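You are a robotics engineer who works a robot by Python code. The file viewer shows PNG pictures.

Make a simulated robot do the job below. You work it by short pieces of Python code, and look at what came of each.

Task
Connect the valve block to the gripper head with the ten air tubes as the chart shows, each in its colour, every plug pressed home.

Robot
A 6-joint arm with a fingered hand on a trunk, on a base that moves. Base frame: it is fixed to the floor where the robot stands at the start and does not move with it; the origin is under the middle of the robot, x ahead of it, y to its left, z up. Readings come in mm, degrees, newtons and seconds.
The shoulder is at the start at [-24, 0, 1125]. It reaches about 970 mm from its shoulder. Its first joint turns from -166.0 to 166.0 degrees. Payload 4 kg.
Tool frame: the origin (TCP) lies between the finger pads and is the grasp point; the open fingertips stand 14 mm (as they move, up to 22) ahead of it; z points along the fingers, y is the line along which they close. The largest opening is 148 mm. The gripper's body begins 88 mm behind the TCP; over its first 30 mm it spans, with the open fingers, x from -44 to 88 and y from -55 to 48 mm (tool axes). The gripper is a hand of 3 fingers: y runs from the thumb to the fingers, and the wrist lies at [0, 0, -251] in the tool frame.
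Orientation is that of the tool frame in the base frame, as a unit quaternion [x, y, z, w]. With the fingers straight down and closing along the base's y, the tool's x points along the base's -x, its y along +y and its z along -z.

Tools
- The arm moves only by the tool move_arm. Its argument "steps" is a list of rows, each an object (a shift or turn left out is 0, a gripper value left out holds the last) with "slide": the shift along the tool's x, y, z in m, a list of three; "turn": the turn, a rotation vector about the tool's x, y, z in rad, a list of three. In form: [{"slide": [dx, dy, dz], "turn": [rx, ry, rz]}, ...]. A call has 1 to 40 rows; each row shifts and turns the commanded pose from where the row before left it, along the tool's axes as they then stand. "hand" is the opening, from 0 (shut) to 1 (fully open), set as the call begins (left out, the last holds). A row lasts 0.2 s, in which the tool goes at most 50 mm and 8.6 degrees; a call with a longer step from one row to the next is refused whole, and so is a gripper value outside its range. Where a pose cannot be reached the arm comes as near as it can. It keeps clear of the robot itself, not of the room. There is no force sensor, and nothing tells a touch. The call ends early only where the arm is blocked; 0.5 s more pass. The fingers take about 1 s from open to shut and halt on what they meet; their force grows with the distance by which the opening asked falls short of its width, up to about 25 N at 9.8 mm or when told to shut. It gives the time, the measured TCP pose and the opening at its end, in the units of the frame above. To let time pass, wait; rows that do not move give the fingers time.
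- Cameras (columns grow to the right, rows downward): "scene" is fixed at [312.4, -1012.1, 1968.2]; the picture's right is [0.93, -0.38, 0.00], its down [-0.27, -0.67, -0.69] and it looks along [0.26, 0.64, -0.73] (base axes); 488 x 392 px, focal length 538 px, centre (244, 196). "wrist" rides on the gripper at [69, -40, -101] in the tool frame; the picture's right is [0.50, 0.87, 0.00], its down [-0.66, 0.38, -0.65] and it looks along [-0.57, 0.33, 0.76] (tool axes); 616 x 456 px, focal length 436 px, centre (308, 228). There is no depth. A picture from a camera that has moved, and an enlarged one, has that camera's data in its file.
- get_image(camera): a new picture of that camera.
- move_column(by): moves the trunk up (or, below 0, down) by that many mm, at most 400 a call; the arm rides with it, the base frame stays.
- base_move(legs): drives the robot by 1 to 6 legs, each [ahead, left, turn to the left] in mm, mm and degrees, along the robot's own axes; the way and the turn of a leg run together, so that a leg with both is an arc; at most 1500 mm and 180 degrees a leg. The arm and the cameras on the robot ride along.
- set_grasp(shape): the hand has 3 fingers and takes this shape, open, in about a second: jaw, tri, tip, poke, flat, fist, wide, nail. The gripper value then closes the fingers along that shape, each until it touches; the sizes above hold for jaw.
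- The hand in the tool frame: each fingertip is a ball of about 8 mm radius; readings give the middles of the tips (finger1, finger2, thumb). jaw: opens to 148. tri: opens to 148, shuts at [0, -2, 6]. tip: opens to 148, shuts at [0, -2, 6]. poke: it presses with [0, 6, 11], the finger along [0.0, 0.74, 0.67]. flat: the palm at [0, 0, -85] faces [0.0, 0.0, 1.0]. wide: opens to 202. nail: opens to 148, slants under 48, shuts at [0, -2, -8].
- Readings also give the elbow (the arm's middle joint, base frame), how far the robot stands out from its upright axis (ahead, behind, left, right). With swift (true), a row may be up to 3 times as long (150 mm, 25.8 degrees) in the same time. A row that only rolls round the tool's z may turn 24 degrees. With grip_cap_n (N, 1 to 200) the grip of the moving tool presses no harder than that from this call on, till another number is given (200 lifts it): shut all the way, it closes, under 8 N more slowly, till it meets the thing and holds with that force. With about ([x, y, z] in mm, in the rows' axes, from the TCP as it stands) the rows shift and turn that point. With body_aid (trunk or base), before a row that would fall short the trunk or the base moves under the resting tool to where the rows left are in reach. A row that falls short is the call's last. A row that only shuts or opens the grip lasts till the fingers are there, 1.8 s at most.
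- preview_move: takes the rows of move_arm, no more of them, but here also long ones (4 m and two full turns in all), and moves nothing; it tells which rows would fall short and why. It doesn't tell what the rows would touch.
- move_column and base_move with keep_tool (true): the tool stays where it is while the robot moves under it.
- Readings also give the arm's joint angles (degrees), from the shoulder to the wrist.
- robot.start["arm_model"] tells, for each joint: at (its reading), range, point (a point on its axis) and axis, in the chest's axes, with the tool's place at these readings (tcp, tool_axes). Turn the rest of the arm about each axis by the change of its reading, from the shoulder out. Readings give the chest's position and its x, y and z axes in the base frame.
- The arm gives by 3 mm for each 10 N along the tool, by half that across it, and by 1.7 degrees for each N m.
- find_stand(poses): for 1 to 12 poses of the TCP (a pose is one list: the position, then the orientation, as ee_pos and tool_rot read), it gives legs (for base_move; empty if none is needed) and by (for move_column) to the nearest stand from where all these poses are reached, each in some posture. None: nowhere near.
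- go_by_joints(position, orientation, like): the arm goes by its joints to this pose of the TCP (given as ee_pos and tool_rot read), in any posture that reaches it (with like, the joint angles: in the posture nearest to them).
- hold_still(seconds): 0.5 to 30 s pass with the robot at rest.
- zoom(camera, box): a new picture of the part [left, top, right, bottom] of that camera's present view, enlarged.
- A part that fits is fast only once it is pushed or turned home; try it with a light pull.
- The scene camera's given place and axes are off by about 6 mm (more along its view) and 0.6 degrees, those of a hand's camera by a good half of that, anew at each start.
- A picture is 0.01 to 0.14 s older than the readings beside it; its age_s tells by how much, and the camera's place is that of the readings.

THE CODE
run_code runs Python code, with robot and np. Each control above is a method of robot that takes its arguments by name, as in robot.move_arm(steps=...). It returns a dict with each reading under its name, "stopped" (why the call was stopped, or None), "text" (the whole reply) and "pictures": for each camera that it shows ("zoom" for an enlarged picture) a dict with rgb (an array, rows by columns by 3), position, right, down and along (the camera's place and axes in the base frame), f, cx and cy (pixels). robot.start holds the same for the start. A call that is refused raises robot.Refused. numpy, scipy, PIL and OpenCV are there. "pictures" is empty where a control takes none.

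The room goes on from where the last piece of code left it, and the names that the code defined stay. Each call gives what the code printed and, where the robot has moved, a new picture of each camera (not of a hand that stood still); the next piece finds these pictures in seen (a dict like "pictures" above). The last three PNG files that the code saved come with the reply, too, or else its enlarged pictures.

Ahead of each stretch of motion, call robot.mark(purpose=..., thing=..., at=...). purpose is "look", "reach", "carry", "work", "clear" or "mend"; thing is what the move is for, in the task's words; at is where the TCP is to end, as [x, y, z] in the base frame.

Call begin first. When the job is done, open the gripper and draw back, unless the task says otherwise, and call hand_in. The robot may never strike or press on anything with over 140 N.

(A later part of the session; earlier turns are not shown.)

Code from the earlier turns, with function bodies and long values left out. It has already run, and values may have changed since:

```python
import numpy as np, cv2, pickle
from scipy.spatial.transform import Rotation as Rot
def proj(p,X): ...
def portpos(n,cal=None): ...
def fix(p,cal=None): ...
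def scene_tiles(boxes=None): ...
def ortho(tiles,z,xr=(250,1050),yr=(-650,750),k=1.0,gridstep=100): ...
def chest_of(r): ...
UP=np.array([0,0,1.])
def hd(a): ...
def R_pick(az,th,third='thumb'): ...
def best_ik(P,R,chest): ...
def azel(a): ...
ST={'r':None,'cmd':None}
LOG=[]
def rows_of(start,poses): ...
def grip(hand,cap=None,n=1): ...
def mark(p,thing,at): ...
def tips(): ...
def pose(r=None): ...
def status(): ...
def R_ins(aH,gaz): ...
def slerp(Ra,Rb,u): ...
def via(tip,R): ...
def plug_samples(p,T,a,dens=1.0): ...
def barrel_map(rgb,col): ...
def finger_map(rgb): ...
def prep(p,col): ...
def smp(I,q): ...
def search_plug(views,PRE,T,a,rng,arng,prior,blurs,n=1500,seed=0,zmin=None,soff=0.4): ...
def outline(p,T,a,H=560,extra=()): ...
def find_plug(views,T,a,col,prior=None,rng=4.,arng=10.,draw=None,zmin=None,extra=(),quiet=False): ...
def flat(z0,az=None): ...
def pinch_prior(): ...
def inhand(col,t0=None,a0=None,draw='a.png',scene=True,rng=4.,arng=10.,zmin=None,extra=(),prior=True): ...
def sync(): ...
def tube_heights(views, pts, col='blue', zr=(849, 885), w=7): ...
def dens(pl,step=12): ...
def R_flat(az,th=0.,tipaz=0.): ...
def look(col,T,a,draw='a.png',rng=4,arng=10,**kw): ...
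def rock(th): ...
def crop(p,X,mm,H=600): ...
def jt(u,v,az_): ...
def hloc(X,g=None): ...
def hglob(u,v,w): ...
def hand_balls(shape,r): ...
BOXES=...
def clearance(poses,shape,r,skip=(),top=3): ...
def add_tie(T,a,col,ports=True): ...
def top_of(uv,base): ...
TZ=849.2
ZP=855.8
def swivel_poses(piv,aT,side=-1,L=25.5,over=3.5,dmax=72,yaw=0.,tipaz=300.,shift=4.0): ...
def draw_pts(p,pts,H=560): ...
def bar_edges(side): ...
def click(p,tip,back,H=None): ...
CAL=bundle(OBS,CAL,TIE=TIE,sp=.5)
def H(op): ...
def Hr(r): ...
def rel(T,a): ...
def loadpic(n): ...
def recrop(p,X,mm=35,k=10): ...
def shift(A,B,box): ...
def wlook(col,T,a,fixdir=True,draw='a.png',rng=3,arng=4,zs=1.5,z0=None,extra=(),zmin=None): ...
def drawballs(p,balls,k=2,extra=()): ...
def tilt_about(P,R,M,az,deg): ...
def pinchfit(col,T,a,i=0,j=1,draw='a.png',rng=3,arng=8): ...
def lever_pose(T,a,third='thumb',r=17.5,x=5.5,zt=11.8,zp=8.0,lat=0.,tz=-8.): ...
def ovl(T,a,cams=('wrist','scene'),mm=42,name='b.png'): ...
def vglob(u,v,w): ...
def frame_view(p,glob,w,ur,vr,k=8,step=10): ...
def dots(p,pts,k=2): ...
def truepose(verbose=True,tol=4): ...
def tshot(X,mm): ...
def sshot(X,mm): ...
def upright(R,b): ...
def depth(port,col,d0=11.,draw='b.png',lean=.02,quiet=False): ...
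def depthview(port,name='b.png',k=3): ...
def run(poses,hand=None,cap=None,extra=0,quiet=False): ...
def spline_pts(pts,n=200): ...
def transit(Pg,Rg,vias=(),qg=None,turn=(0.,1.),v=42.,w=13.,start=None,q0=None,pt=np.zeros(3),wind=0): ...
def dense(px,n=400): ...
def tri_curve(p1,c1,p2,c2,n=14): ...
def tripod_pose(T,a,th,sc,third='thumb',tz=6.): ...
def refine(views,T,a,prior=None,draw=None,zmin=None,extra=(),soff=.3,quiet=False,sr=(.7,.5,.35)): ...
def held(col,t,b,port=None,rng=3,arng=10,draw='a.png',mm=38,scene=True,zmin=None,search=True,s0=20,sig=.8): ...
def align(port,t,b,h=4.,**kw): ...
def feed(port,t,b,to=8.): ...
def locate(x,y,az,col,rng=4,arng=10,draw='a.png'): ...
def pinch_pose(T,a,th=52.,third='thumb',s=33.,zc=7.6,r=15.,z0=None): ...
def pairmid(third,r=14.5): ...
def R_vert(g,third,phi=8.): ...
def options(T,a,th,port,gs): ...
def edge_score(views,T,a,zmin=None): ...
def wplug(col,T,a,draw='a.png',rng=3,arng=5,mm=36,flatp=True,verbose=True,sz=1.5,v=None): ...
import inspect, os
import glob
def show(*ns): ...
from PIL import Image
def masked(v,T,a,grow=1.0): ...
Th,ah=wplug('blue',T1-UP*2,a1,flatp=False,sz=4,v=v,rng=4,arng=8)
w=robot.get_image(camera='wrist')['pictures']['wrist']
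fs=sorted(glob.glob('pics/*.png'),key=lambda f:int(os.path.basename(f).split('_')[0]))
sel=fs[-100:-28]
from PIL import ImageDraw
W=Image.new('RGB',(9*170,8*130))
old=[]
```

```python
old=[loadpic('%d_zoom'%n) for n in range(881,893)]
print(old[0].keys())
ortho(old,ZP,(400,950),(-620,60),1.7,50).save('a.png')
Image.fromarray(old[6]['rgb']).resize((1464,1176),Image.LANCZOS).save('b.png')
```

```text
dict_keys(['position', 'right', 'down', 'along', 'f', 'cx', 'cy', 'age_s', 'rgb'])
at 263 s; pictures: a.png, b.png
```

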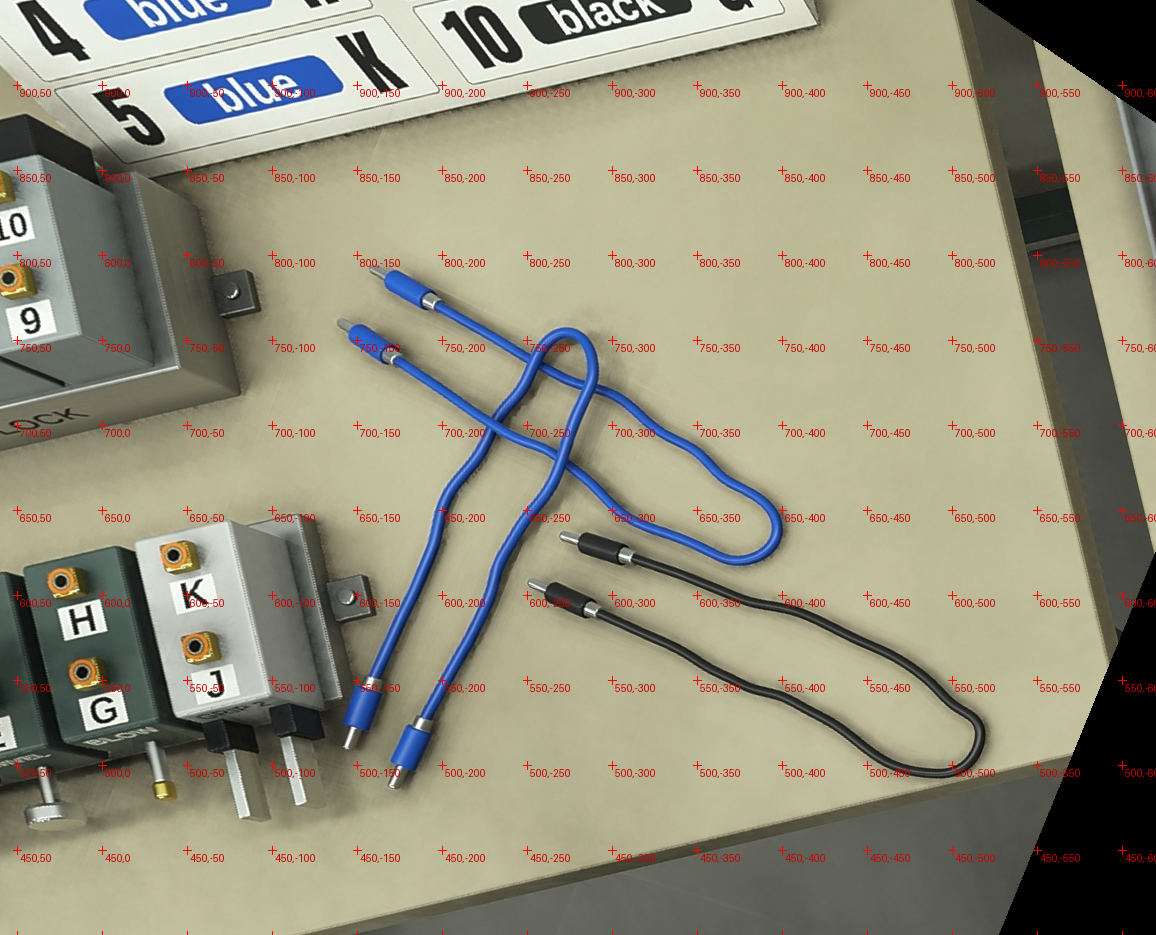

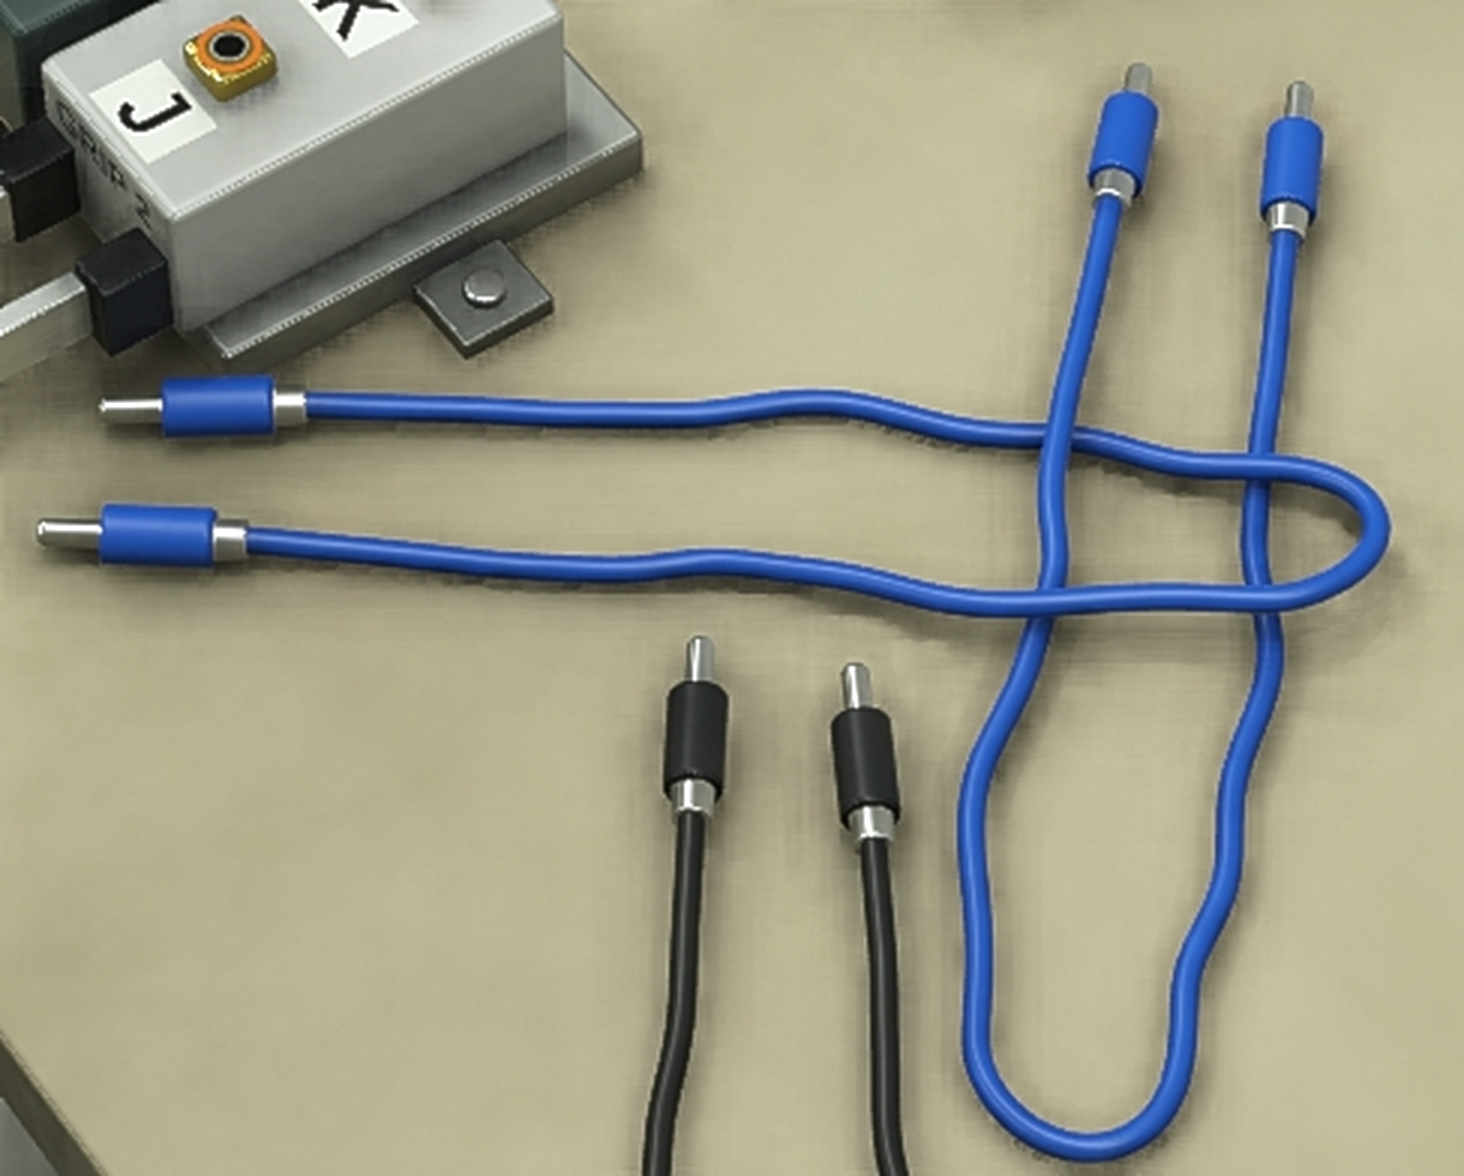

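```python
P,R=pose(); ST['cmd']=(P-UP*2,ST['cmd'][1]) if False else ST['cmd']
apex=vglob(-57.5,-126.3,93); pm=np.array([0,6.4,6.])
Rg=R_pick(57,66,'thumb'); Mg=apex-hd(58.65)*3+UP*19
M0=ST['cmd'][0]+ST['cmd'][1]@pm
ps=transit(Mg-Rg@pm,Rg,vias=[M0+[0.5,0,22],M0+[-2,12,60],Mg+[6,-38,-1]],pt=pm,v=17,w=4)
print(clearance(ps,'jaw',14))
tl=np.array([-.3,-15,30.]); print([ (hloc(p+r@tl,CAL['V'])).round() for p,r in ps])
mark('carry','blue tube plug (9-D)',ps[-1][0])
t1,b1=R.T@(Th-P),R.T@ah
run(ps,extra=1)
P,R=truepose()
Th,ah=wplug('blue',P+R@t1,R@b1,flatp=False,sz=4,rng=4,arng=12)
```

```text
transit rows 13 roll 1.0 end [ 11.  30.   0. 131. 121.  61.  12.] min [ 11.  30.   0. 119. 106.  60.  11.] max [ 22.  45.   0. 131. 121.  61.  15.] step 3.0
[('valve', (10.2, 'f10', 12)), ('mod', (46.1, 'f22', 6)), ('vbase', (48.9, 'f20', 6))]
[array([ -39., -196.,   22.]), array([ -39., -196.,   30.]), array([ -39., -194.,   44.]), array([ -38., -191.,   59.]), array([ -38., -185.,   72.]), array([ -39., -177.,   85.]), array([ -39., -168.,   96.]), array([ -40., -157.,  107.]), array([ -40., -145.,  115.]), array([ -40., -132.,  120.]), array([ -38., -118.,  121.]), array([ -38., -110.,  122.]), array([ -38., -107.,  122.])]
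t 265.8 P [710.74 -76.46 971.12] dP [-1.49 -2.16  1.63] dR [ 0.1  -0.14 -0.09] w 10.2 tips [[10.9, 7.8, 5.7], [-10.9, 7.1, 5.3], [-0.3, -13.3, 6.5]] q [ 11.  30.   0. 131. 121.  61.  12.]
ports ['8', '9', 'D', 'F', 'C'] shift [0.01 1.26 0.08] rot [-0.02 -0.01 -0.01] res 0.1
[(12.4, -3.4), (11.5, -1.8), (6.7, -0.8), (6.6, 1.9), (4.4, 4.2)]
plug [731.19 -44.37 964.52] (63.6, 4.6) offset [ 3.99  1.48 -3.38]
f1: s 36.1 lat -6.5 up 0.2 z 112.6 | f2: s 33.5 lat 15.2 up 0.7 z 113.4 | th: s 24.1 lat 3.6 up 18.2 z 131.5 r [13.4 13.  13.3] tz [5.7 5.3 6.5]
at 266 s; pictures: scene, wrist, a.png
```

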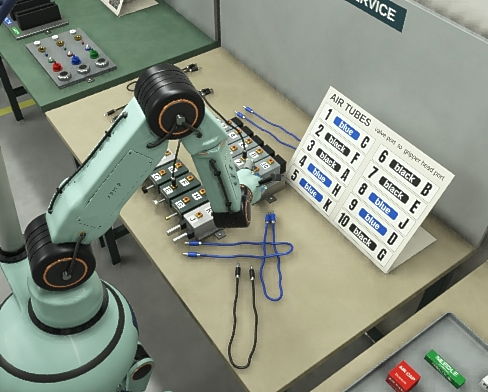

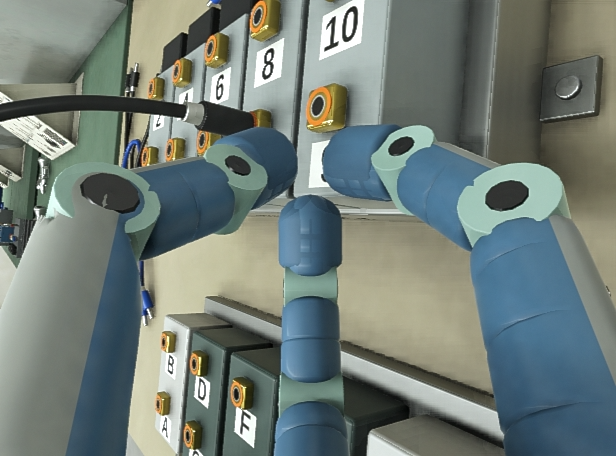

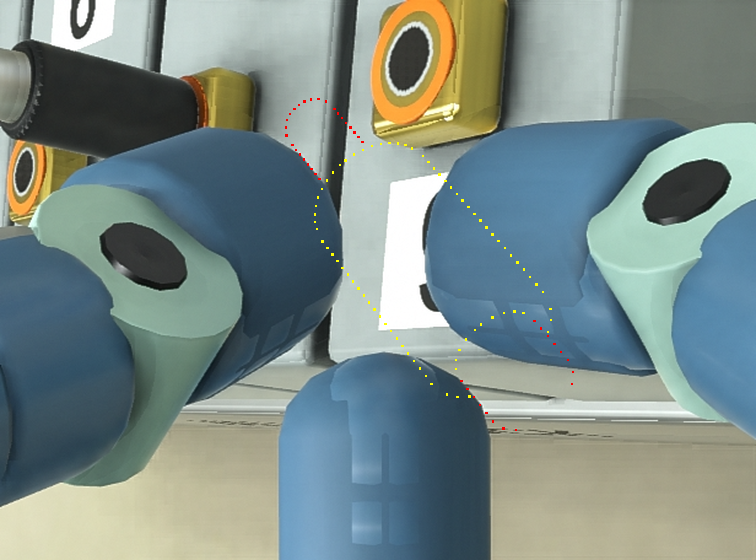

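```python
v=sshot(np.array([735,-170,ZP]),60); Image.fromarray(v['rgb']).resize((1220,980),Image.LANCZOS).save('a.png')
tiles=scene_tiles([[180,170,302,268],[200,240,322,338],[240,170,362,268]])
ortho(tiles,ZP,(450,850),(-450,-50),2.2,50).save('b.png')
```

```text
at 266 s; pictures: a.png, b.png
```

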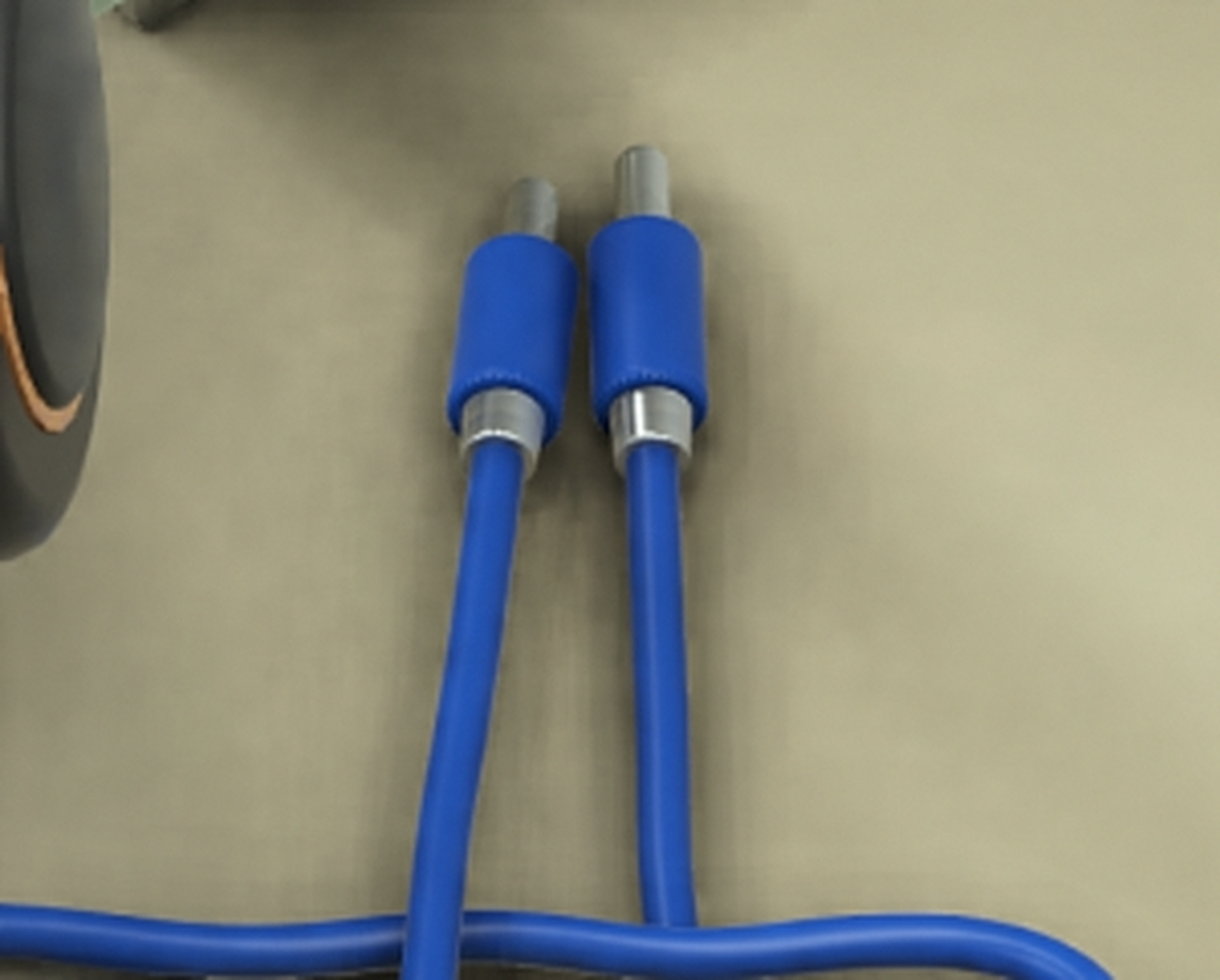

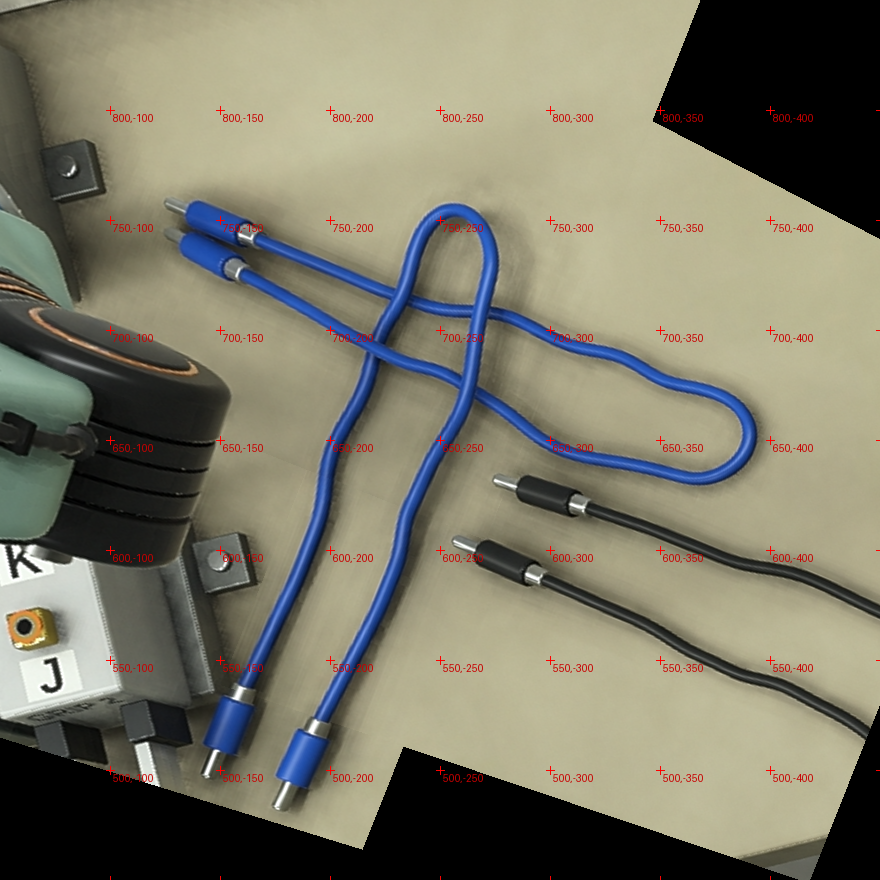

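```python
for i,r in enumerate(LOG):
    if 'fingertips' not in r: continue
    P=np.array(r['ee_pos']); R=Rot.from_quat(r['tool_rot']).as_matrix(); f=np.array(r['fingertips']); X=P+f@R.T
    g=[np.linalg.norm(f[a]-f[b]) for a,b in((0,1),(0,2),(1,2))]
    print(i,r['time'],P.round().astype(int),'th',round(np.degrees(np.arccos(-R[2,2]))),'N' if f[:,2].mean()<0 else 'J','z',(X[:,2]-TZ).round().astype(int),'gap',np.round(g,1))
```

```text
0 6.0 [ 601 -243  912] th 40 J z [50 50 75] gap [42.3 42.6 42.5]
1 7.5 [ 590 -237  868] th 40 J z [ 8  9 31] gap [43.2 41.3 41.3]
2 9.0 [ 590 -238  867] th 40 J z [15 15 22] gap [21.9 13.5 12.8]
3 10.8 [ 588 -238  870] th 40 J z [11 10 31] gap [35.9 36.5 36.6]
4 11.5 [ 589 -238  868] th 40 J z [ 9  9 29] gap [37.6 35.3 36.8]
5 12.7 [ 589 -236  865] th 40 J z [10 11 20] gap [25.5 22.3 21. ]
6 14.2 [ 587 -235  896] th 40 J z [40 40 48] gap [21.3 15.8 15.5]
7 23.1 [ 588 -237  874] th 40 J z [19 18 26] gap [19.  14.7 14.7]
8 24.9 [ 588 -236  873] th 58 J z [12 12 40] gap [38.8 38.3 39.6]
9 25.7 [ 588 -239  867] th 58 J z [10 10 32] gap [28.9 29.2 29.1]
10 27.4 [ 589 -240  867] th 58 J z [ 9 11 20] gap [24.5 17.4 16.1]
11 28.7 [ 589 -239  888] th 58 J z [31 32 42] gap [24.5 17.4 16.1]
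12 29.6 [ 589 -239  888] th 58 J z [31 32 40] gap [18.1 13.8 12.7]
13 30.7 [ 587 -241  874] th 58 J z [13 13 41] gap [39.1 39.2 38.7]
14 32.0 [ 589 -240  868] th 58 J z [10  9 35] gap [37.8 36.3 35.6]
15 34.1 [ 587 -240  866] th 58 J z [ 9 10 20] gap [23.7 18.1 15.4]
16 35.5 [ 590 -239  890] th 58 J z [33 33 44] gap [24.4 18.1 16. ]
17 39.9 [598 -90 960] th 31 J z [107 107 101] gap [14.  12.7 12.1]
18 42.9 [ 595 -240  950] th 35 J z [ 94  94 100] gap [14.  12.7 12.1]
19 45.6 [ 586 -230  896] th 35 N z [47 45 69] gap [47.8 54.8 55.9]
20 47.6 [ 576 -228  861] th 35 N z [14 11 31] gap [39.2 36.  39. ]
21 50.2 [ 577 -228  861] th 35 N z [15 14 24] gap [25.9 19.8 16.9]
22 51.5 [ 574 -228  860] th 35 N z [15 11 30] gap [38.1 35.4 38.5]
23 53.7 [ 590 -237  945] th 49 N z [ 93  93 117] gap [38.3 37.3 38.5]
24 56.2 [ 584 -228  883] th 58 J z [18 17 68] gap [53.3 65.1 64.8]
25 58.1 [ 591 -229  867] th 58 J z [ 9  9 33] gap [35.7 34.  34.1]
26 59.3 [ 590 -230  865] th 58 J z [10 10 21] gap [25.4 18.3 18. ]
27 60.6 [ 590 -230  892] th 58 J z [37 36 47] gap [24.2 17.6 17.1]
28 64.9 [ 599 -211  942] th 25 J z [83 88 92] gap [19.4 20.3 20.9]
29 67.4 [ 583 -227  882] th 0 J z [27 27 26] gap [39.6 39.1 39.4]
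30 68.5 [ 586 -228  867] th 0 J z [12 12 11] gap [39.6 39.1 39.4]
31 69.6 [ 586 -229  867] th 0 J z [13 12 12] gap [28.  29.  24.1]
32 72.4 [ 592 -229  872] th 40 J z [20 15 24] gap [19.1 18.3 13.7]
33 81.4 [ 581 -216  898] th 0 J z [43 42 43] gap [38.7 40.  39.4]
34 85.0 [ 582 -216  898] th 0 N z [57 57 58] gap [39.  39.8 39.5]
35 86.4 [ 582 -216  866] th 0 N z [25 25 26] gap [38.5 39.8 40.3]
36 87.6 [ 582 -216  849] th 0 N z [8 8 9] gap [37.5 38.8 40.3]
37 88.3 [ 582 -216  849] th 0 N z [8 8 8] gap [29.1 28.8 30. ]
38 90.2 [ 582 -217  892] th 0 N z [51 51 50] gap [24.5 26.8 28. ]
39 93.3 [ 494 -199  865] th 0 N z [24 24 25] gap [25.1 27.2 27.6]
40 94.1 [ 493 -200  857] th 2 N z [17 17 16] gap [23.9 24.9 28.7]
41 96.6 [ 489 -204  855] th 2 N z [16 12 13] gap [43.2 37.3 44.3]
42 99.0 [ 492 -197  873] th 0 N z [34 33 32] gap [40.8 40.2 39.1]
43 100.6 [ 490 -220  860] th 1 N z [22 18 19] gap [40.9 39.3 42.2]
44 101.8 [ 492 -219  858] th 0 N z [14 13 13] gap [61.8 62.9 59.2]
45 103.2 [ 492 -221  878] th 0 N z [33 33 33] gap [59.4 59.5 59.4]
46 104.7 [ 493 -210  863] th 0 N z [22 22 22] gap [45.5 46.2 46. ]
47 106.0 [ 490 -209  850] th 0 N z [10 10  9] gap [45.9 46.5 45.8]
48 106.7 [ 488 -210  850] th 0 N z [8 9 9] gap [36.5 38.3 37.3]
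49 108.4 [ 489 -209  857] th 0 N z [16 18 17] gap [25.1 27.7 24.6]
50 111.2 [ 474 -175  860] th 0 N z [19 21 20] gap [24.1 26.6 21.5]
51 123.1 [ 478 -159  891] th 0 N z [49 49 50] gap [13.8 12.7 12.5]
52 125.2 [ 531 -248  976] th 30 J z [112  91 161] gap [141.6 141.7 141.8]
53 128.8 [ 573 -302  882] th 58 J z [21 20 49] gap [35.4 37.2 38.1]
54 130.1 [ 573 -306  869] th 58 J z [11 11 36] gap [38.6 36.1 36.4]
55 131.0 [ 573 -306  866] th 58 J z [ 9  9 26] gap [25.7 22.5 25.1]
56 132.3 [ 573 -306  888] th 58 J z [31 31 48] gap [26.3 22.5 25.2]
57 136.2 [ 731   22 1001] th 42 J z [153 153 136] gap [25.  27.4 26.4]
58 139.3 [ 844 -337  876] th 9 J z [19 19 25] gap [39.7 37.9 38.3]
59 139.9 [ 846 -340  868] th 9 J z [11 11 17] gap [39.7 38.7 40.2]
60 140.7 [ 844 -339  866] th 9 J z [11 10 16] gap [38.  38.6 38.1]
61 144.0 [ 843 -340  872] th 5 J z [16 16 20] gap [34.1 35.3 34.3]
62 145.7 [ 843 -338  868] th 6 J z [11 12 15] gap [36.9 35.2 35.7]
63 147.1 [ 845 -337  866] th 5 J z [12 11 12] gap [25.5 28.2 28.3]
64 148.4 [ 840 -342  869] th 33 J z [12 11 24] gap [26.3 25.9 25.6]
65 150.4 [ 842 -341  903] th 15 J z [45 45 53] gap [34.  33.9 34.9]
66 156.7 [ 832 -354  883] th 8 J z [32 30 22] gap [66.  66.  65.7]
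67 157.6 [ 832 -355  874] th 8 J z [22 21 13] gap [66.  66.  65.7]
68 163.0 [ 830 -354  872] th 8 J z [20 19 14] gap [36.6 39.7 39.6]
69 179.8 [ 816 -377  907] th 7 J z [50 50 55] gap [51.7 51.9 51.8]
70 182.7 [ 837 -357  880] th 9 N z [38 37 41] gap [41.7 49.4 49.9]
71 184.7 [ 823 -348  858] th 8 N z [15 17 20] gap [30.2 31.1 31.5]
72 185.9 [ 826 -346  855] th 9 N z [13 14 17] gap [29.  28.3 29.8]
73 187.7 [ 825 -341  859] th 9 N z [15 16 20] gap [34.  34.4 34.1]
74 188.9 [ 827 -342  854] th 8 N z [11 12 17] gap [34.  33.6 34. ]
75 189.7 [ 828 -341  853] th 12 N z [10 10 16] gap [33.6 32.3 32.9]
76 191.5 [ 828 -339  852] th 12 N z [ 8 10 15] gap [26.3 27.3 26.5]
77 193.4 [ 829 -341  868] th 47 N z [21 21 37] gap [25.  25.4 24.5]
78 195.5 [ 825 -399  865] th 30 N z [20 20 32] gap [25.3 25.4 24.5]
79 200.2 [718 -59 955] th 39 N z [110 109 123] gap [24.3 24.3 24.6]
80 202.7 [720 -67 947] th 67 N z [ 98  98 116] gap [24.7 23.8 23.7]
81 203.9 [720 -63 943] th 67 N z [ 93  98 113] gap [22.  24.4 20.7]
82 205.8 [721 -63 952] th 67 N z [104  99 120] gap [24.  21.1 25.5]
83 207.2 [721 -63 952] th 67 N z [105 102 120] gap [20.9 20.  21.8]
84 210.3 [724   5 978] th 24 N z [139 140 132] gap [21.9 21.2 20.8]
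85 213.7 [727   7 970] th 19 N z [131 130 126] gap [21.7 21.3 21.5]
86 215.5 [729   7 959] th 19 N z [121 119 115] gap [21.2 18.7 20.9]
87 216.5 [728   7 951] th 19 N z [114 112 109] gap [20.4 20.2 20.7]
88 217.5 [730   5 950] th 19 N z [113 110 107] gap [29.3 27.4 28.9]
89 219.2 [730  11 965] th 0 N z [125 125 125] gap [34.6 34.5 33.3]
90 219.7 [730  10 964] th 0 N z [124 124 124] gap [34.6 34.5 33.3]
91 221.5 [730  11 963] th 0 N z [122 122 123] gap [21.3 20.2 21.3]
92 222.5 [728  11 962] th 0 N z [121 121 122] gap [21.3 20.2 21.3]
93 223.3 [729  11 958] th 0 N z [117 118 119] gap [21.3 20.7 21.7]
94 224.4 [728  11 959] th 0 N z [119 119 119] gap [21.1 18.9 19.7]
95 225.8 [729  12 959] th 0 N z [119 117 118] gap [43.5 43.2 43.3]
96 227.5 [ 754  -14 1056] th 0 N z [216 214 216] gap [43.5 43.2 43.3]
97 235.3 [ 762 -192  903] th 36 J z [43 42 63] gap [35.  36.9 37.1]
98 236.8 [ 760 -192  876] th 36 J z [16 15 36] gap [35.3 36.9 36.7]
99 238.1 [ 760 -192  877] th 36 J z [20 21 32] gap [15.9 21.9 20.8]
100 243.7 [523  11 971] th 22 J z [117 118 113] gap [16.8 17.5 16.8]
101 245.1 [525  12 968] th 5 J z [114 114 114] gap [15.4 16.5 16.9]
102 246.5 [523  15 955] th 7 J z [101 101 101] gap [13.8 16.5 15.7]
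103 248.1 [523  16 947] th 7 J z [93 94 93] gap [15.7 16.9 14.3]
104 249.4 [523  13 949] th 7 J z [94 95 94] gap [17.1 18.5 16.8]
105 250.3 [523  15 947] th 7 J z [93 92 89] gap [36.7 37.6 37.3]
106 254.8 [ 771 -190  882] th 52 J z [20 22 44] gap [32.9 34.3 32.7]
107 256.0 [ 773 -190  867] th 52 J z [ 9 10 30] gap [32.5 31.8 30.8]
108 257.2 [ 772 -190  867] th 52 J z [10 10 24] gap [26.  23.4 23. ]
109 259.2 [ 741 -165  883] th 52 J z [25 25 40] gap [24.2 23.3 22.9]
110 261.3 [ 734 -162  873] th 60 J z [15 20 33] gap [23.4 24.3 18.3]
111 265.8 [711 -75 972] th 66 J z [113 114 132] gap [21.8 23.9 23. ]
at 266 s; pictures: none, as the robot has not moved
```

```python
T,a=locate(483,-178,157,'blue',draw='a.png')
Tb1,ab1=locate(497,-145,160,'blue',rng=8,draw=None)
print(T,azel(a),hloc(T),Tb1,azel(ab1))
tiles=scene_tiles([[130,190,252,288],[170,260,292,358],[200,294,322,392]])
im=ortho(tiles,TZ,(350,650),(-560,0),2.2,50)
d=ImageDraw.Draw(im)
for vv in range(-560,-50,20):
    X=hglob(-178,vv,0); d.ellipse([(0-X[1])*2.2-1.5,(650-X[0])*2.2-1.5,(0-X[1])*2.2+1.5,(650-X[0])*2.2+1.5],fill=(0,255,255))
im.save('b.png')
options(T,a,50,'K',(270,300,330,360))
print(ST['r']['text'])
```

```text
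refined [ 481.95 -176.38  855.8 ] (154.5, -0.0) n 190 inl 114 med 0.123 off [0. 0.] sd [0.03 0.04 0.03]
refined [ 496.26 -144.14  855.77] (157.8, -0.1) n 174 inl 97 med 0.133 off [0. 0.] sd [0.03 0.04 0.03]
[ 481.95 -176.38  855.8 ] (154.5, -0.0) [-109.56 -175.22    6.6 ] [ 496.26 -144.14  855.77] (157.8, -0.0)
now [ 11.  30.   0. 131. 121.  61.  12.]
thumb [ 12.  43.   0. 110.  23.  68.   8.] 0.0 [('plate', (6.1, 'f10', 0)), ('tabR', (7.6, 'f12', 0))]
    g 270 [-17.  21.   0. 117. -14.  40. 131.] 0.0 [('mod', (10.6, 'th0', 0)), ('plate', (56.6, 'th0', 0))]
    g 300 [-18.  19.   0. 120. -18.  35. 106.] 0.0 [('mod', (10.6, 'th0', 0)), ('plate', (56.6, 'th0', 0))]
    g 330 [-17.  17.   0. 124. -19.  30.  76.] 0.0 [('mod', (10.6, 'th0', 0)), ('plate', (56.6, 'th0', 0))]
    g 360 [-15.  16.   0. 126. -14.  25.  40.] 0.0 [('mod', (10.6, 'th0', 0)), ('plate', (56.6, 'th0', 0))]
f1 [  12.   43.    0.  110.   23.   68. -112.] 0.0 [('plate', (6.1, 'f20', 0)), ('tabR', (7.6, 'f22', 0))]
    g 270 [-17.  21.   0. 117. -14.  40.  11.] 0.0 [('mod', (10.6, 'f10', 0)), ('plate', (56.6, 'f10', 0))]
    g 300 [-18.  19.   0. 120. -18.  35. -14.] 0.0 [('mod', (10.6, 'f10', 0)), ('plate', (56.6, 'f10', 0))]
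    g 330 [-17.  17.   0. 124. -19.  30. -44.] 0.0 [('mod', (10.6, 'f10', 0)), ('plate', (56.6, 'f10', 0))]
    g 360 [-15.  16.   0. 126. -14.  25. -80.] 0.0 [('mod', (10.6, 'f10', 0)), ('plate', (56.6, 'f10', 0))]
f2 [ 12.  43.   0. 110.  23.  68. 128.] 0.0 [('plate', (6.1, 'th0', 0)), ('tabR', (7.6, 'th2', 0))]
    g 270 [ -17.   21.    0.  117.  -14.   40. -109.] 0.0 [('mod', (10.6, 'f20', 0)), ('plate', (56.6, 'f20', 0))]
    g 300 [ -18.   19.    0.  120.  -18.   35. -134.] 0.0 [('mod', (10.6, 'f20', 0)), ('plate', (56.6, 'f20', 0))]
    g 330 [ -17.   17.    0.  124.  -19.   30. -164.] 0.0 [('mod', (10.6, 'f20', 0)), ('plate', (56.6, 'f20', 0))]
    g 360 [-15.  16.   0. 126. -14.  25. 160.] 0.0 [('mod', (10.6, 'f20', 0)), ('plate', (56.6, 'f20', 0))]
time: 265.8
ee_pos: [710.8, -74.7, 971.6]
tool_rot: [0.804, -0.239, 0.156, -0.522]
grip_width: 10.2
shape: jaw
fingertips: [[10.9, 7.8, 5.7], [-10.9, 7.1, 5.3], [-0.3, -13.3, 6.5]]
joint angles: [10.7, 29.9, 0.0, 130.8, 120.6, 60.7, 12.0]
elbow: [474.5, -264.5, 1404.1]
joints allow a turn about the tool's z of: [160.0, -180.0]
trunk travel left (down, up): [-277.0, 39.0]
robot x, y, heading: [239.9, -277.7, 13.3]
stands out: [525.0, 276.0, 349.0, 260.0]
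chest position: [192.8, -289.5, 1132.1]
chest axes: [[0.9651, 0.2276, -0.1296], [-0.2296, 0.9733, -0.0001], [0.1261, 0.0299, 0.9916]]
at 266 s; pictures: a.png, b.png
```

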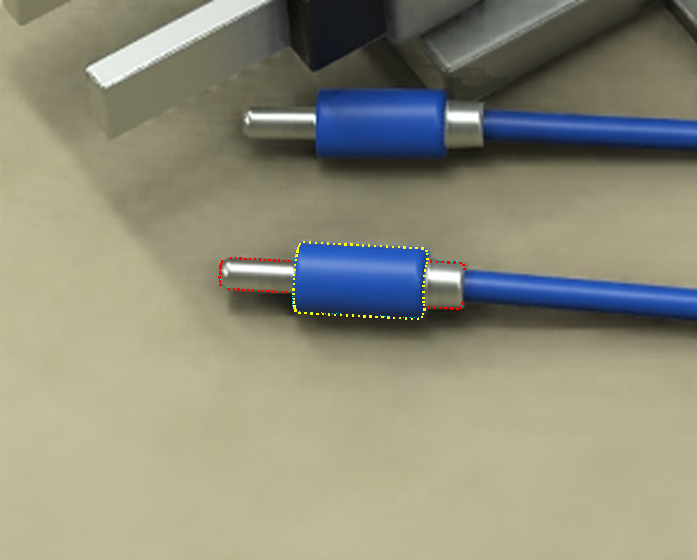

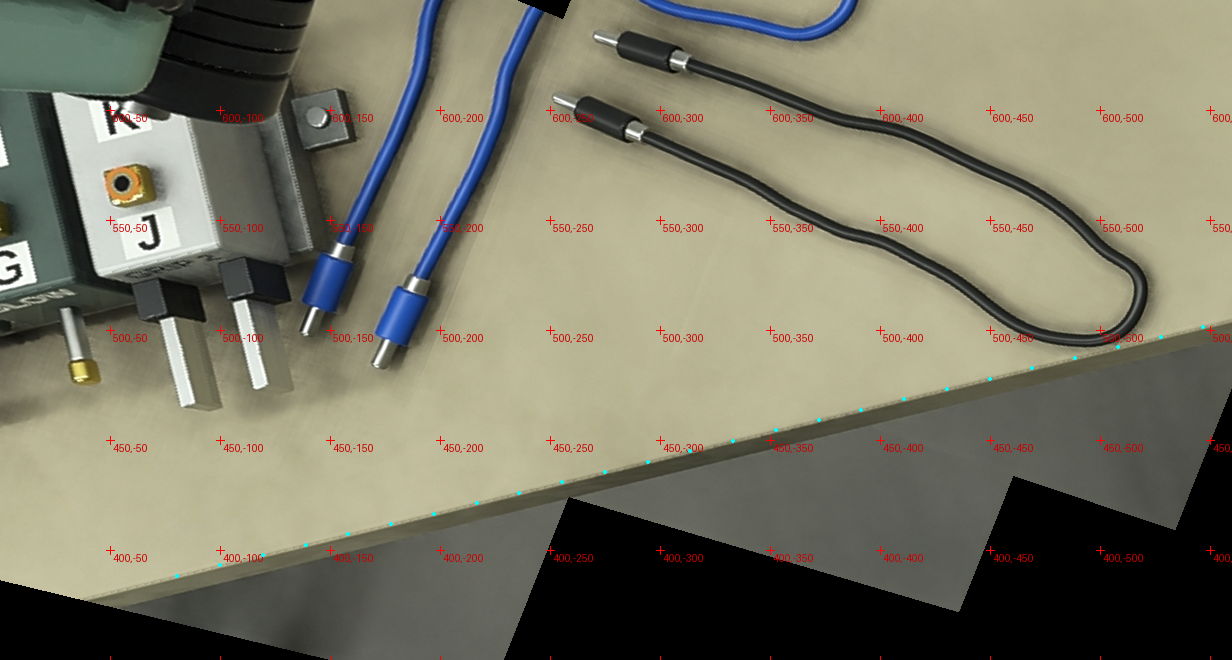

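```python
z=fix(robot.zoom(camera='scene',box=[0,190,250,392])['pictures']['zoom']); k=2.2
im=Image.fromarray(z['rgb']).resize((int(z['rgb'].shape[1]*k),int(z['rgb'].shape[0]*k)),Image.LANCZOS); d=ImageDraw.Draw(im)
def dot(X,c,t=''):
    u,v_=proj(z,np.array(X,float))*k; d.ellipse([u-3,v_-3,u+3,v_+3],fill=c); d.text((u+4,v_),t,fill=c)
for zz in range(600,1200,100): dot([192.8+(zz-1132)*.127,-289.5+(zz-1132)*.03,zz],(255,0,0),str(zz))
dot([397,-217,ZP],(0,0,255),'F'); dot([355,-213,ZP],(0,0,255),'tip')
for zz,r in ((950,150),(850,130)):
    for t in range(0,360,10): dot(np.array([192.8+(zz-1132)*.127,-289.5+(zz-1132)*.03,zz])+r*hd(t),(255,255,0) if zz==950 else (255,0,255))
im.save('a.png')
ch=chest_of(ST['r'])
for az,th in ((154,50),(175,50),(180,40)):
    R=R_pick(az,th); P=hglob(-202,-195,10); q,e=best_ik(P,R,ch); print(az,th,q.round(),e)
    print(robot.preview_move(steps=rows_of(ST['cmd'],[(P+UP*60,R),(P,R)]))['text'])
```

```text
154 50 [ 16.  38.   0. 132.  24.  53.  -1.] 5.936108836309522e-05
every row is in reach
fingertips at the last pose, as now bent (base frame): [[403.0, -208.0, 850.0], [393.0, -228.0, 850.0], [386.0, -212.0, 865.0]]
175 50 [  6.  39.   0. 128.  12.  56.   1.] 0.0002556703330386612
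every row is in reach
fingertips at the last pose, as now bent (base frame): [[399.0, -207.0, 850.0], [397.0, -229.0, 850.0], [385.0, -217.0, 865.0]]
180 40 [  2.  32.   0. 134.  10.  46.   1.] 0.00034214688604213895
every row is in reach
fingertips at the last pose, as now bent (base frame): [[400.0, -207.0, 850.0], [400.0, -229.0, 850.0], [384.0, -218.0, 863.0]]
at 266 s; pictures: scene, wrist, a.png
```

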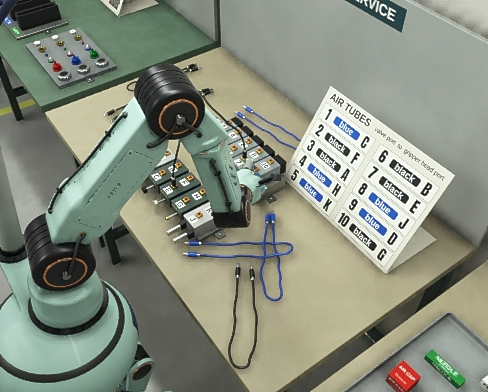

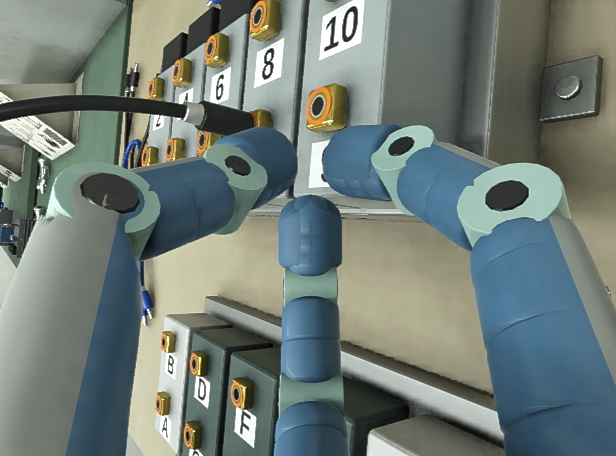

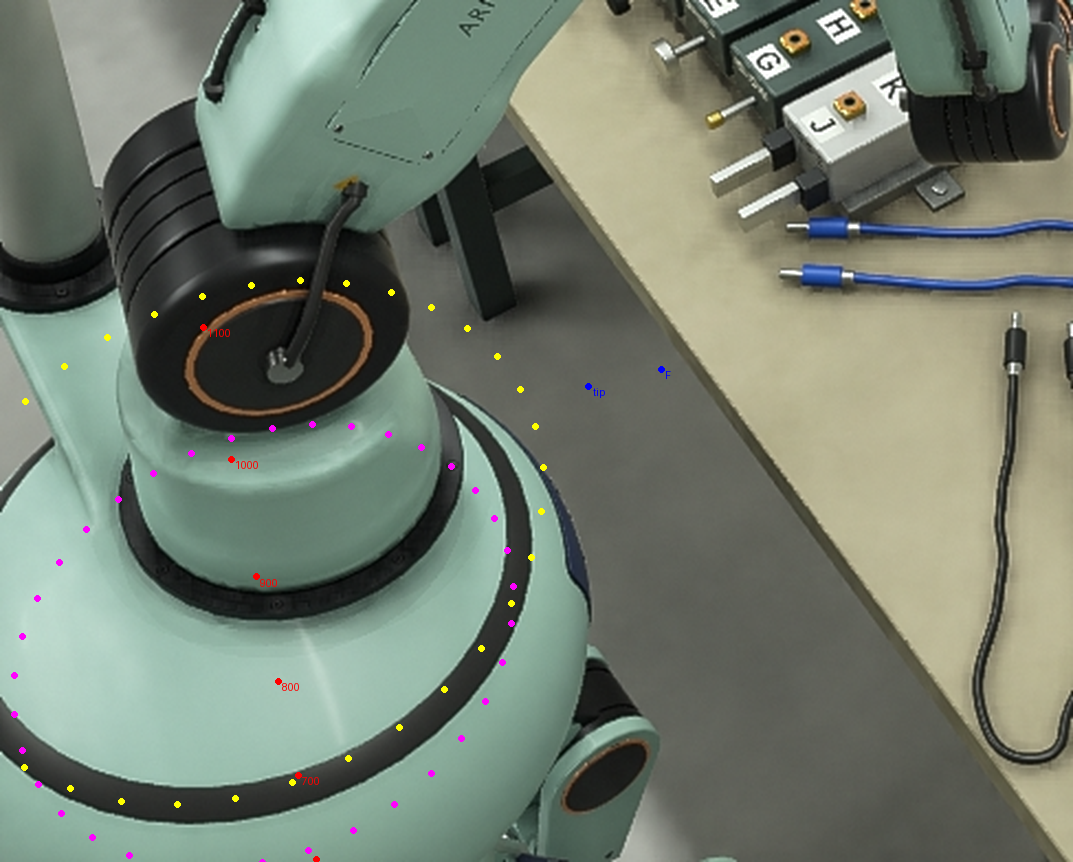

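```python
ST['cmd']=pose()
Pg,Rg=pinch_pose(T,a,55,'thumb',s=43.5,zc=8,r=12.5)
Ph=Pg+UP*15-Rg[:,2]*6
ps=transit(Ph,Rg,vias=[np.array([660,-140,975.]),Ph+UP*45+[25,-8,0]],v=40,w=12)
print(clearance(ps,'jaw',18))
mark('reach','blue tube plug (5-K)',Pg)
run(ps,hand=Hr(18),cap=200,extra=1)
Tw,aw=wplug('blue',T,a)
```

```text
transit rows 12 roll -59.0 end [ 13.  45.   0. 105.  22.  77.   9.] min [ 11.  27.   0. 105.  22.  58.   9.] max [ 22.  45.   0. 131. 121.  77.  24.] step 16.0
[('valve', (15.1, 'f10', 0)), ('plate', (18.1, 'f10', 11)), ('tabR', (19.7, 'f11', 11))]
t 268.6 P [ 528.89 -197.62  881.89] dP [ 2.57 -0.04 -1.91] dR [ 0.15 -0.15  0.39] w 19.4 tips [[15.0, 8.9, 5.6], [-14.7, 8.3, 5.9], [0.0, -18.8, 5.3]] q [ 13.  45.   0. 104.  22.  78.   9.]
[(63.0, 0.1), (63.0, 0.1), (63.0, 0.1), (63.0, 0.1), (62.9, 0.2)]
plug [ 482.14 -177.12  855.63] (155.9, -0.7) offset [ 0.45 -0.17  0.14]
f1: s 52.0 lat -15.4 up 15.2 z 22.2 | f2: s 50.9 lat 14.3 up 15.4 z 22.5 | th: s 36.4 lat -0.6 up 38.2 z 45.0 r [17.4 16.9 18.8] tz [5.6 5.9 5.3]
at 269 s; pictures: scene, wrist, a.png
```

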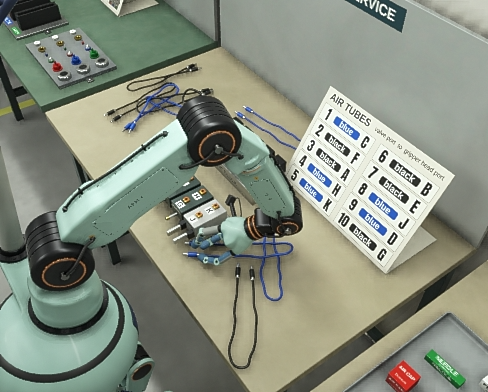

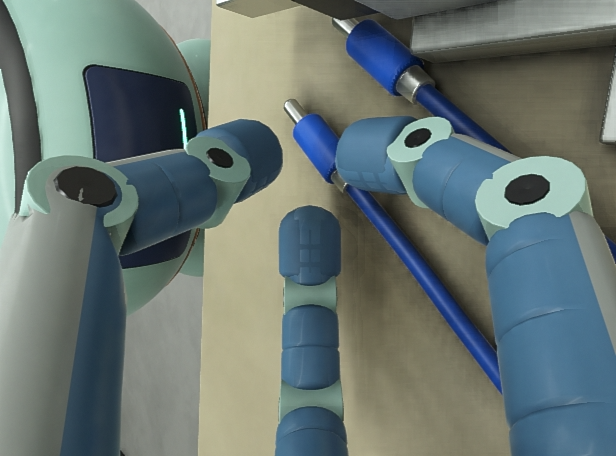

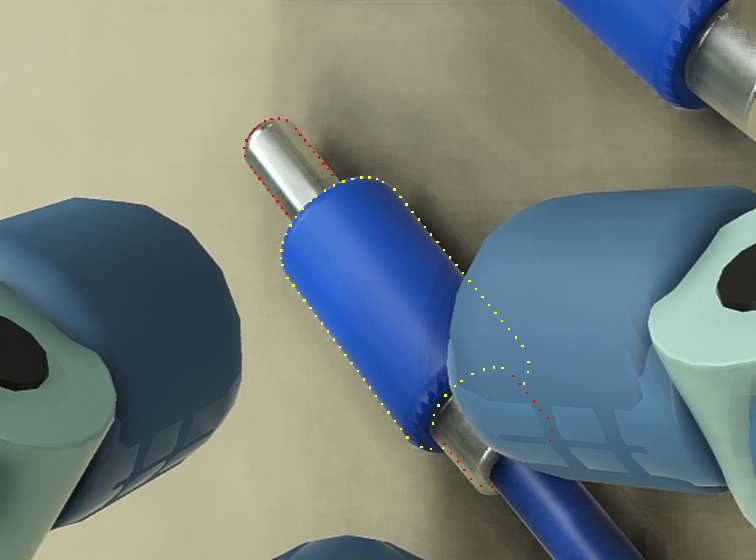

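```python
ST['cmd']=pose()
Pg,Rg=pinch_pose(Tw,hd(155.2),55,'thumb',s=43.5,zc=8,r=12.5); Pg=Pg+UP*1.0
P0=ST['cmd'][0]; print(Pg-P0)
mark('reach','blue tube plug (5-K)',Pg)
run([(P0+(Pg-P0)*[.6,.6,.4],Rg),(Pg+UP*2.5,Rg),(Pg,Rg)],extra=0)
rel(Tw,aw)
grip(H(5),cap=5,n=2)
rel(Tw,aw)
Tw2,aw2=wplug('blue',Tw,aw,flatp=False)
```

```text
[ -6.58   1.93 -15.53]
t 269.6 P [ 521.67 -196.8   867.16] dP [-0.65 -1.11  0.81] dR [ 0.14 -0.17 -0.41] w 19.6 tips [[15.9, 8.0, 6.6], [-13.7, 7.1, 6.2], [0.0, -18.8, 5.3]] q [ 13.  46.   0. 105.  22.  75.   8.]
f1: s 43.6 lat -14.1 up 0.7 z 7.7 | f2: s 42.9 lat 15.5 up 1.6 z 8.5 | th: s 29.3 lat 1.6 up 23.5 z 30.3 r [17.8 15.4 18.8] tz [6.6 6.2 5.3]
t 270.5 P [ 520.48 -196.73  867.1 ] dP [-1.83 -1.04  0.74] dR [ 0.06 -0.18 -0.4 ] w 11.3 tips [[10.0, 4.2, 4.2], [-9.7, 4.5, 4.8], [-0.3, -8.2, 2.8]] q [ 13.  46.   0. 105.  22.  75.   8.]
f1: s 42.2 lat -7.8 up 5.1 z 12.1 | f2: s 41.5 lat 11.9 up 4.5 z 11.4 | th: s 36.2 lat 2.4 up 16.1 z 23.0 r [10.8 10.7  8.2] tz [4.2 4.8 2.8]
[(40.6, 1.7), (40.5, 1.7), (40.5, 1.6), (40.5, 1.7), (40.5, 1.6)]
plug [ 480.27 -177.33  856.26] (156.0, -3.1) offset [-1.89 -0.17  1.68]
f1: s 44.0 lat -8.7 up 2.6 z 12.1 | f2: s 43.3 lat 11.0 up 2.0 z 11.4 | th: s 38.4 lat 1.5 up 13.9 z 23.0 r [10.8 10.7  8.2] tz [4.2 4.8 2.8]
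at 271 s; pictures: scene, wrist, a.png
```

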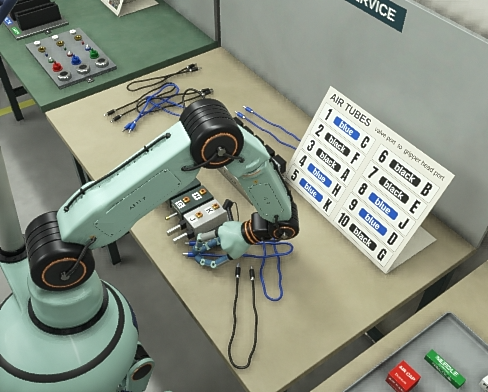

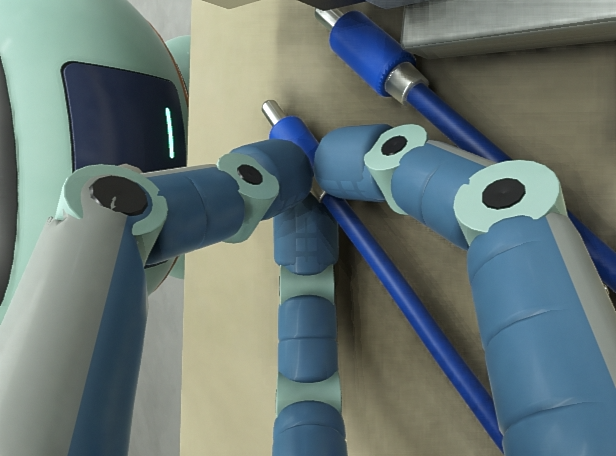

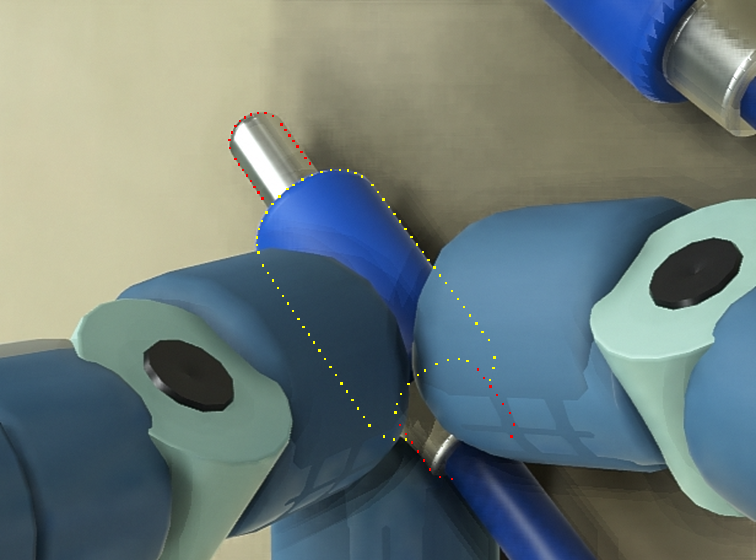

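```python
P,R=pose(); t1,b1=R.T@(Tw2-P),R.T@aw2
f=np.array(ST['r']['fingertips']); pm=(f[0]+f[1])/2; M0=P+R@pm
ST['cmd']=(P,R)
Mg=hglob(-202,-196,0); Mg[2]=M0[2]-1.5; Rg=R_pick(172,55)
via=hglob(-125,-203,0); via[2]=Mg[2]
ps=transit(Mg-Rg@pm,Rg,vias=[via],pt=pm,v=24,w=5)
print(clearance(ps,'jaw',11),hloc(M0))
mark('carry','blue tube plug (5-K)',ps[-1][0])
run(ps,extra=1)
P,R=truepose()
Tw,aw=wplug('blue',P+R@t1,R@b1,flatp=False,sz=3,arng=10)
print(hloc(Tw-aw*42))
sv=sshot(Tw-aw*30,70); outline(sv,Tw,aw,H=784).save('b.png')
```

```text
transit rows 8 roll -10.0 end [  8.  41.   0. 125.  13.  61.   1.] min [  8.  41.   0. 105.  13.  61.   1.] max [ 13.  46.   0. 125.  22.  75.   8.] step 3.0
[('tabR', (12.1, 'f12', 0)), ('plate', (18.4, 'f10', 0)), ('bar', (25.8, 'f12', 5))] [ -77.74 -203.22   11.76]
t 272.6 P [ 397.71 -218.81  866.69] dP [-0.48 -0.1   1.09] dR [-0.21  0.31  0.33] w 10.1 tips [[10.0, 4.2, 4.2], [-9.7, 4.5, 4.8], [-0.4, -8.4, 3.6]] q [  7.  41.   0. 125.  13.  62.   1.]
no ports seen
[(40.2, 1.7), (40.2, 1.7), (40.2, 1.7), (40.2, 1.7), (40.2, 1.7)]
plug [ 356.25 -210.68  856.33] (172.3, -6.0) offset [2.65 1.27 1.71]
f1: s 41.3 lat -7.5 up 0.0 z 11.5 | f2: s 41.0 lat 12.2 up -0.4 z 11.0 | th: s 35.8 lat 2.9 up 11.4 z 22.2 r [10.8 10.7  8.4] tz [4.2 4.8 3.6]
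[-200.9  -194.1    11.54]
at 274 s; pictures: scene, wrist, a.png, b.png
```

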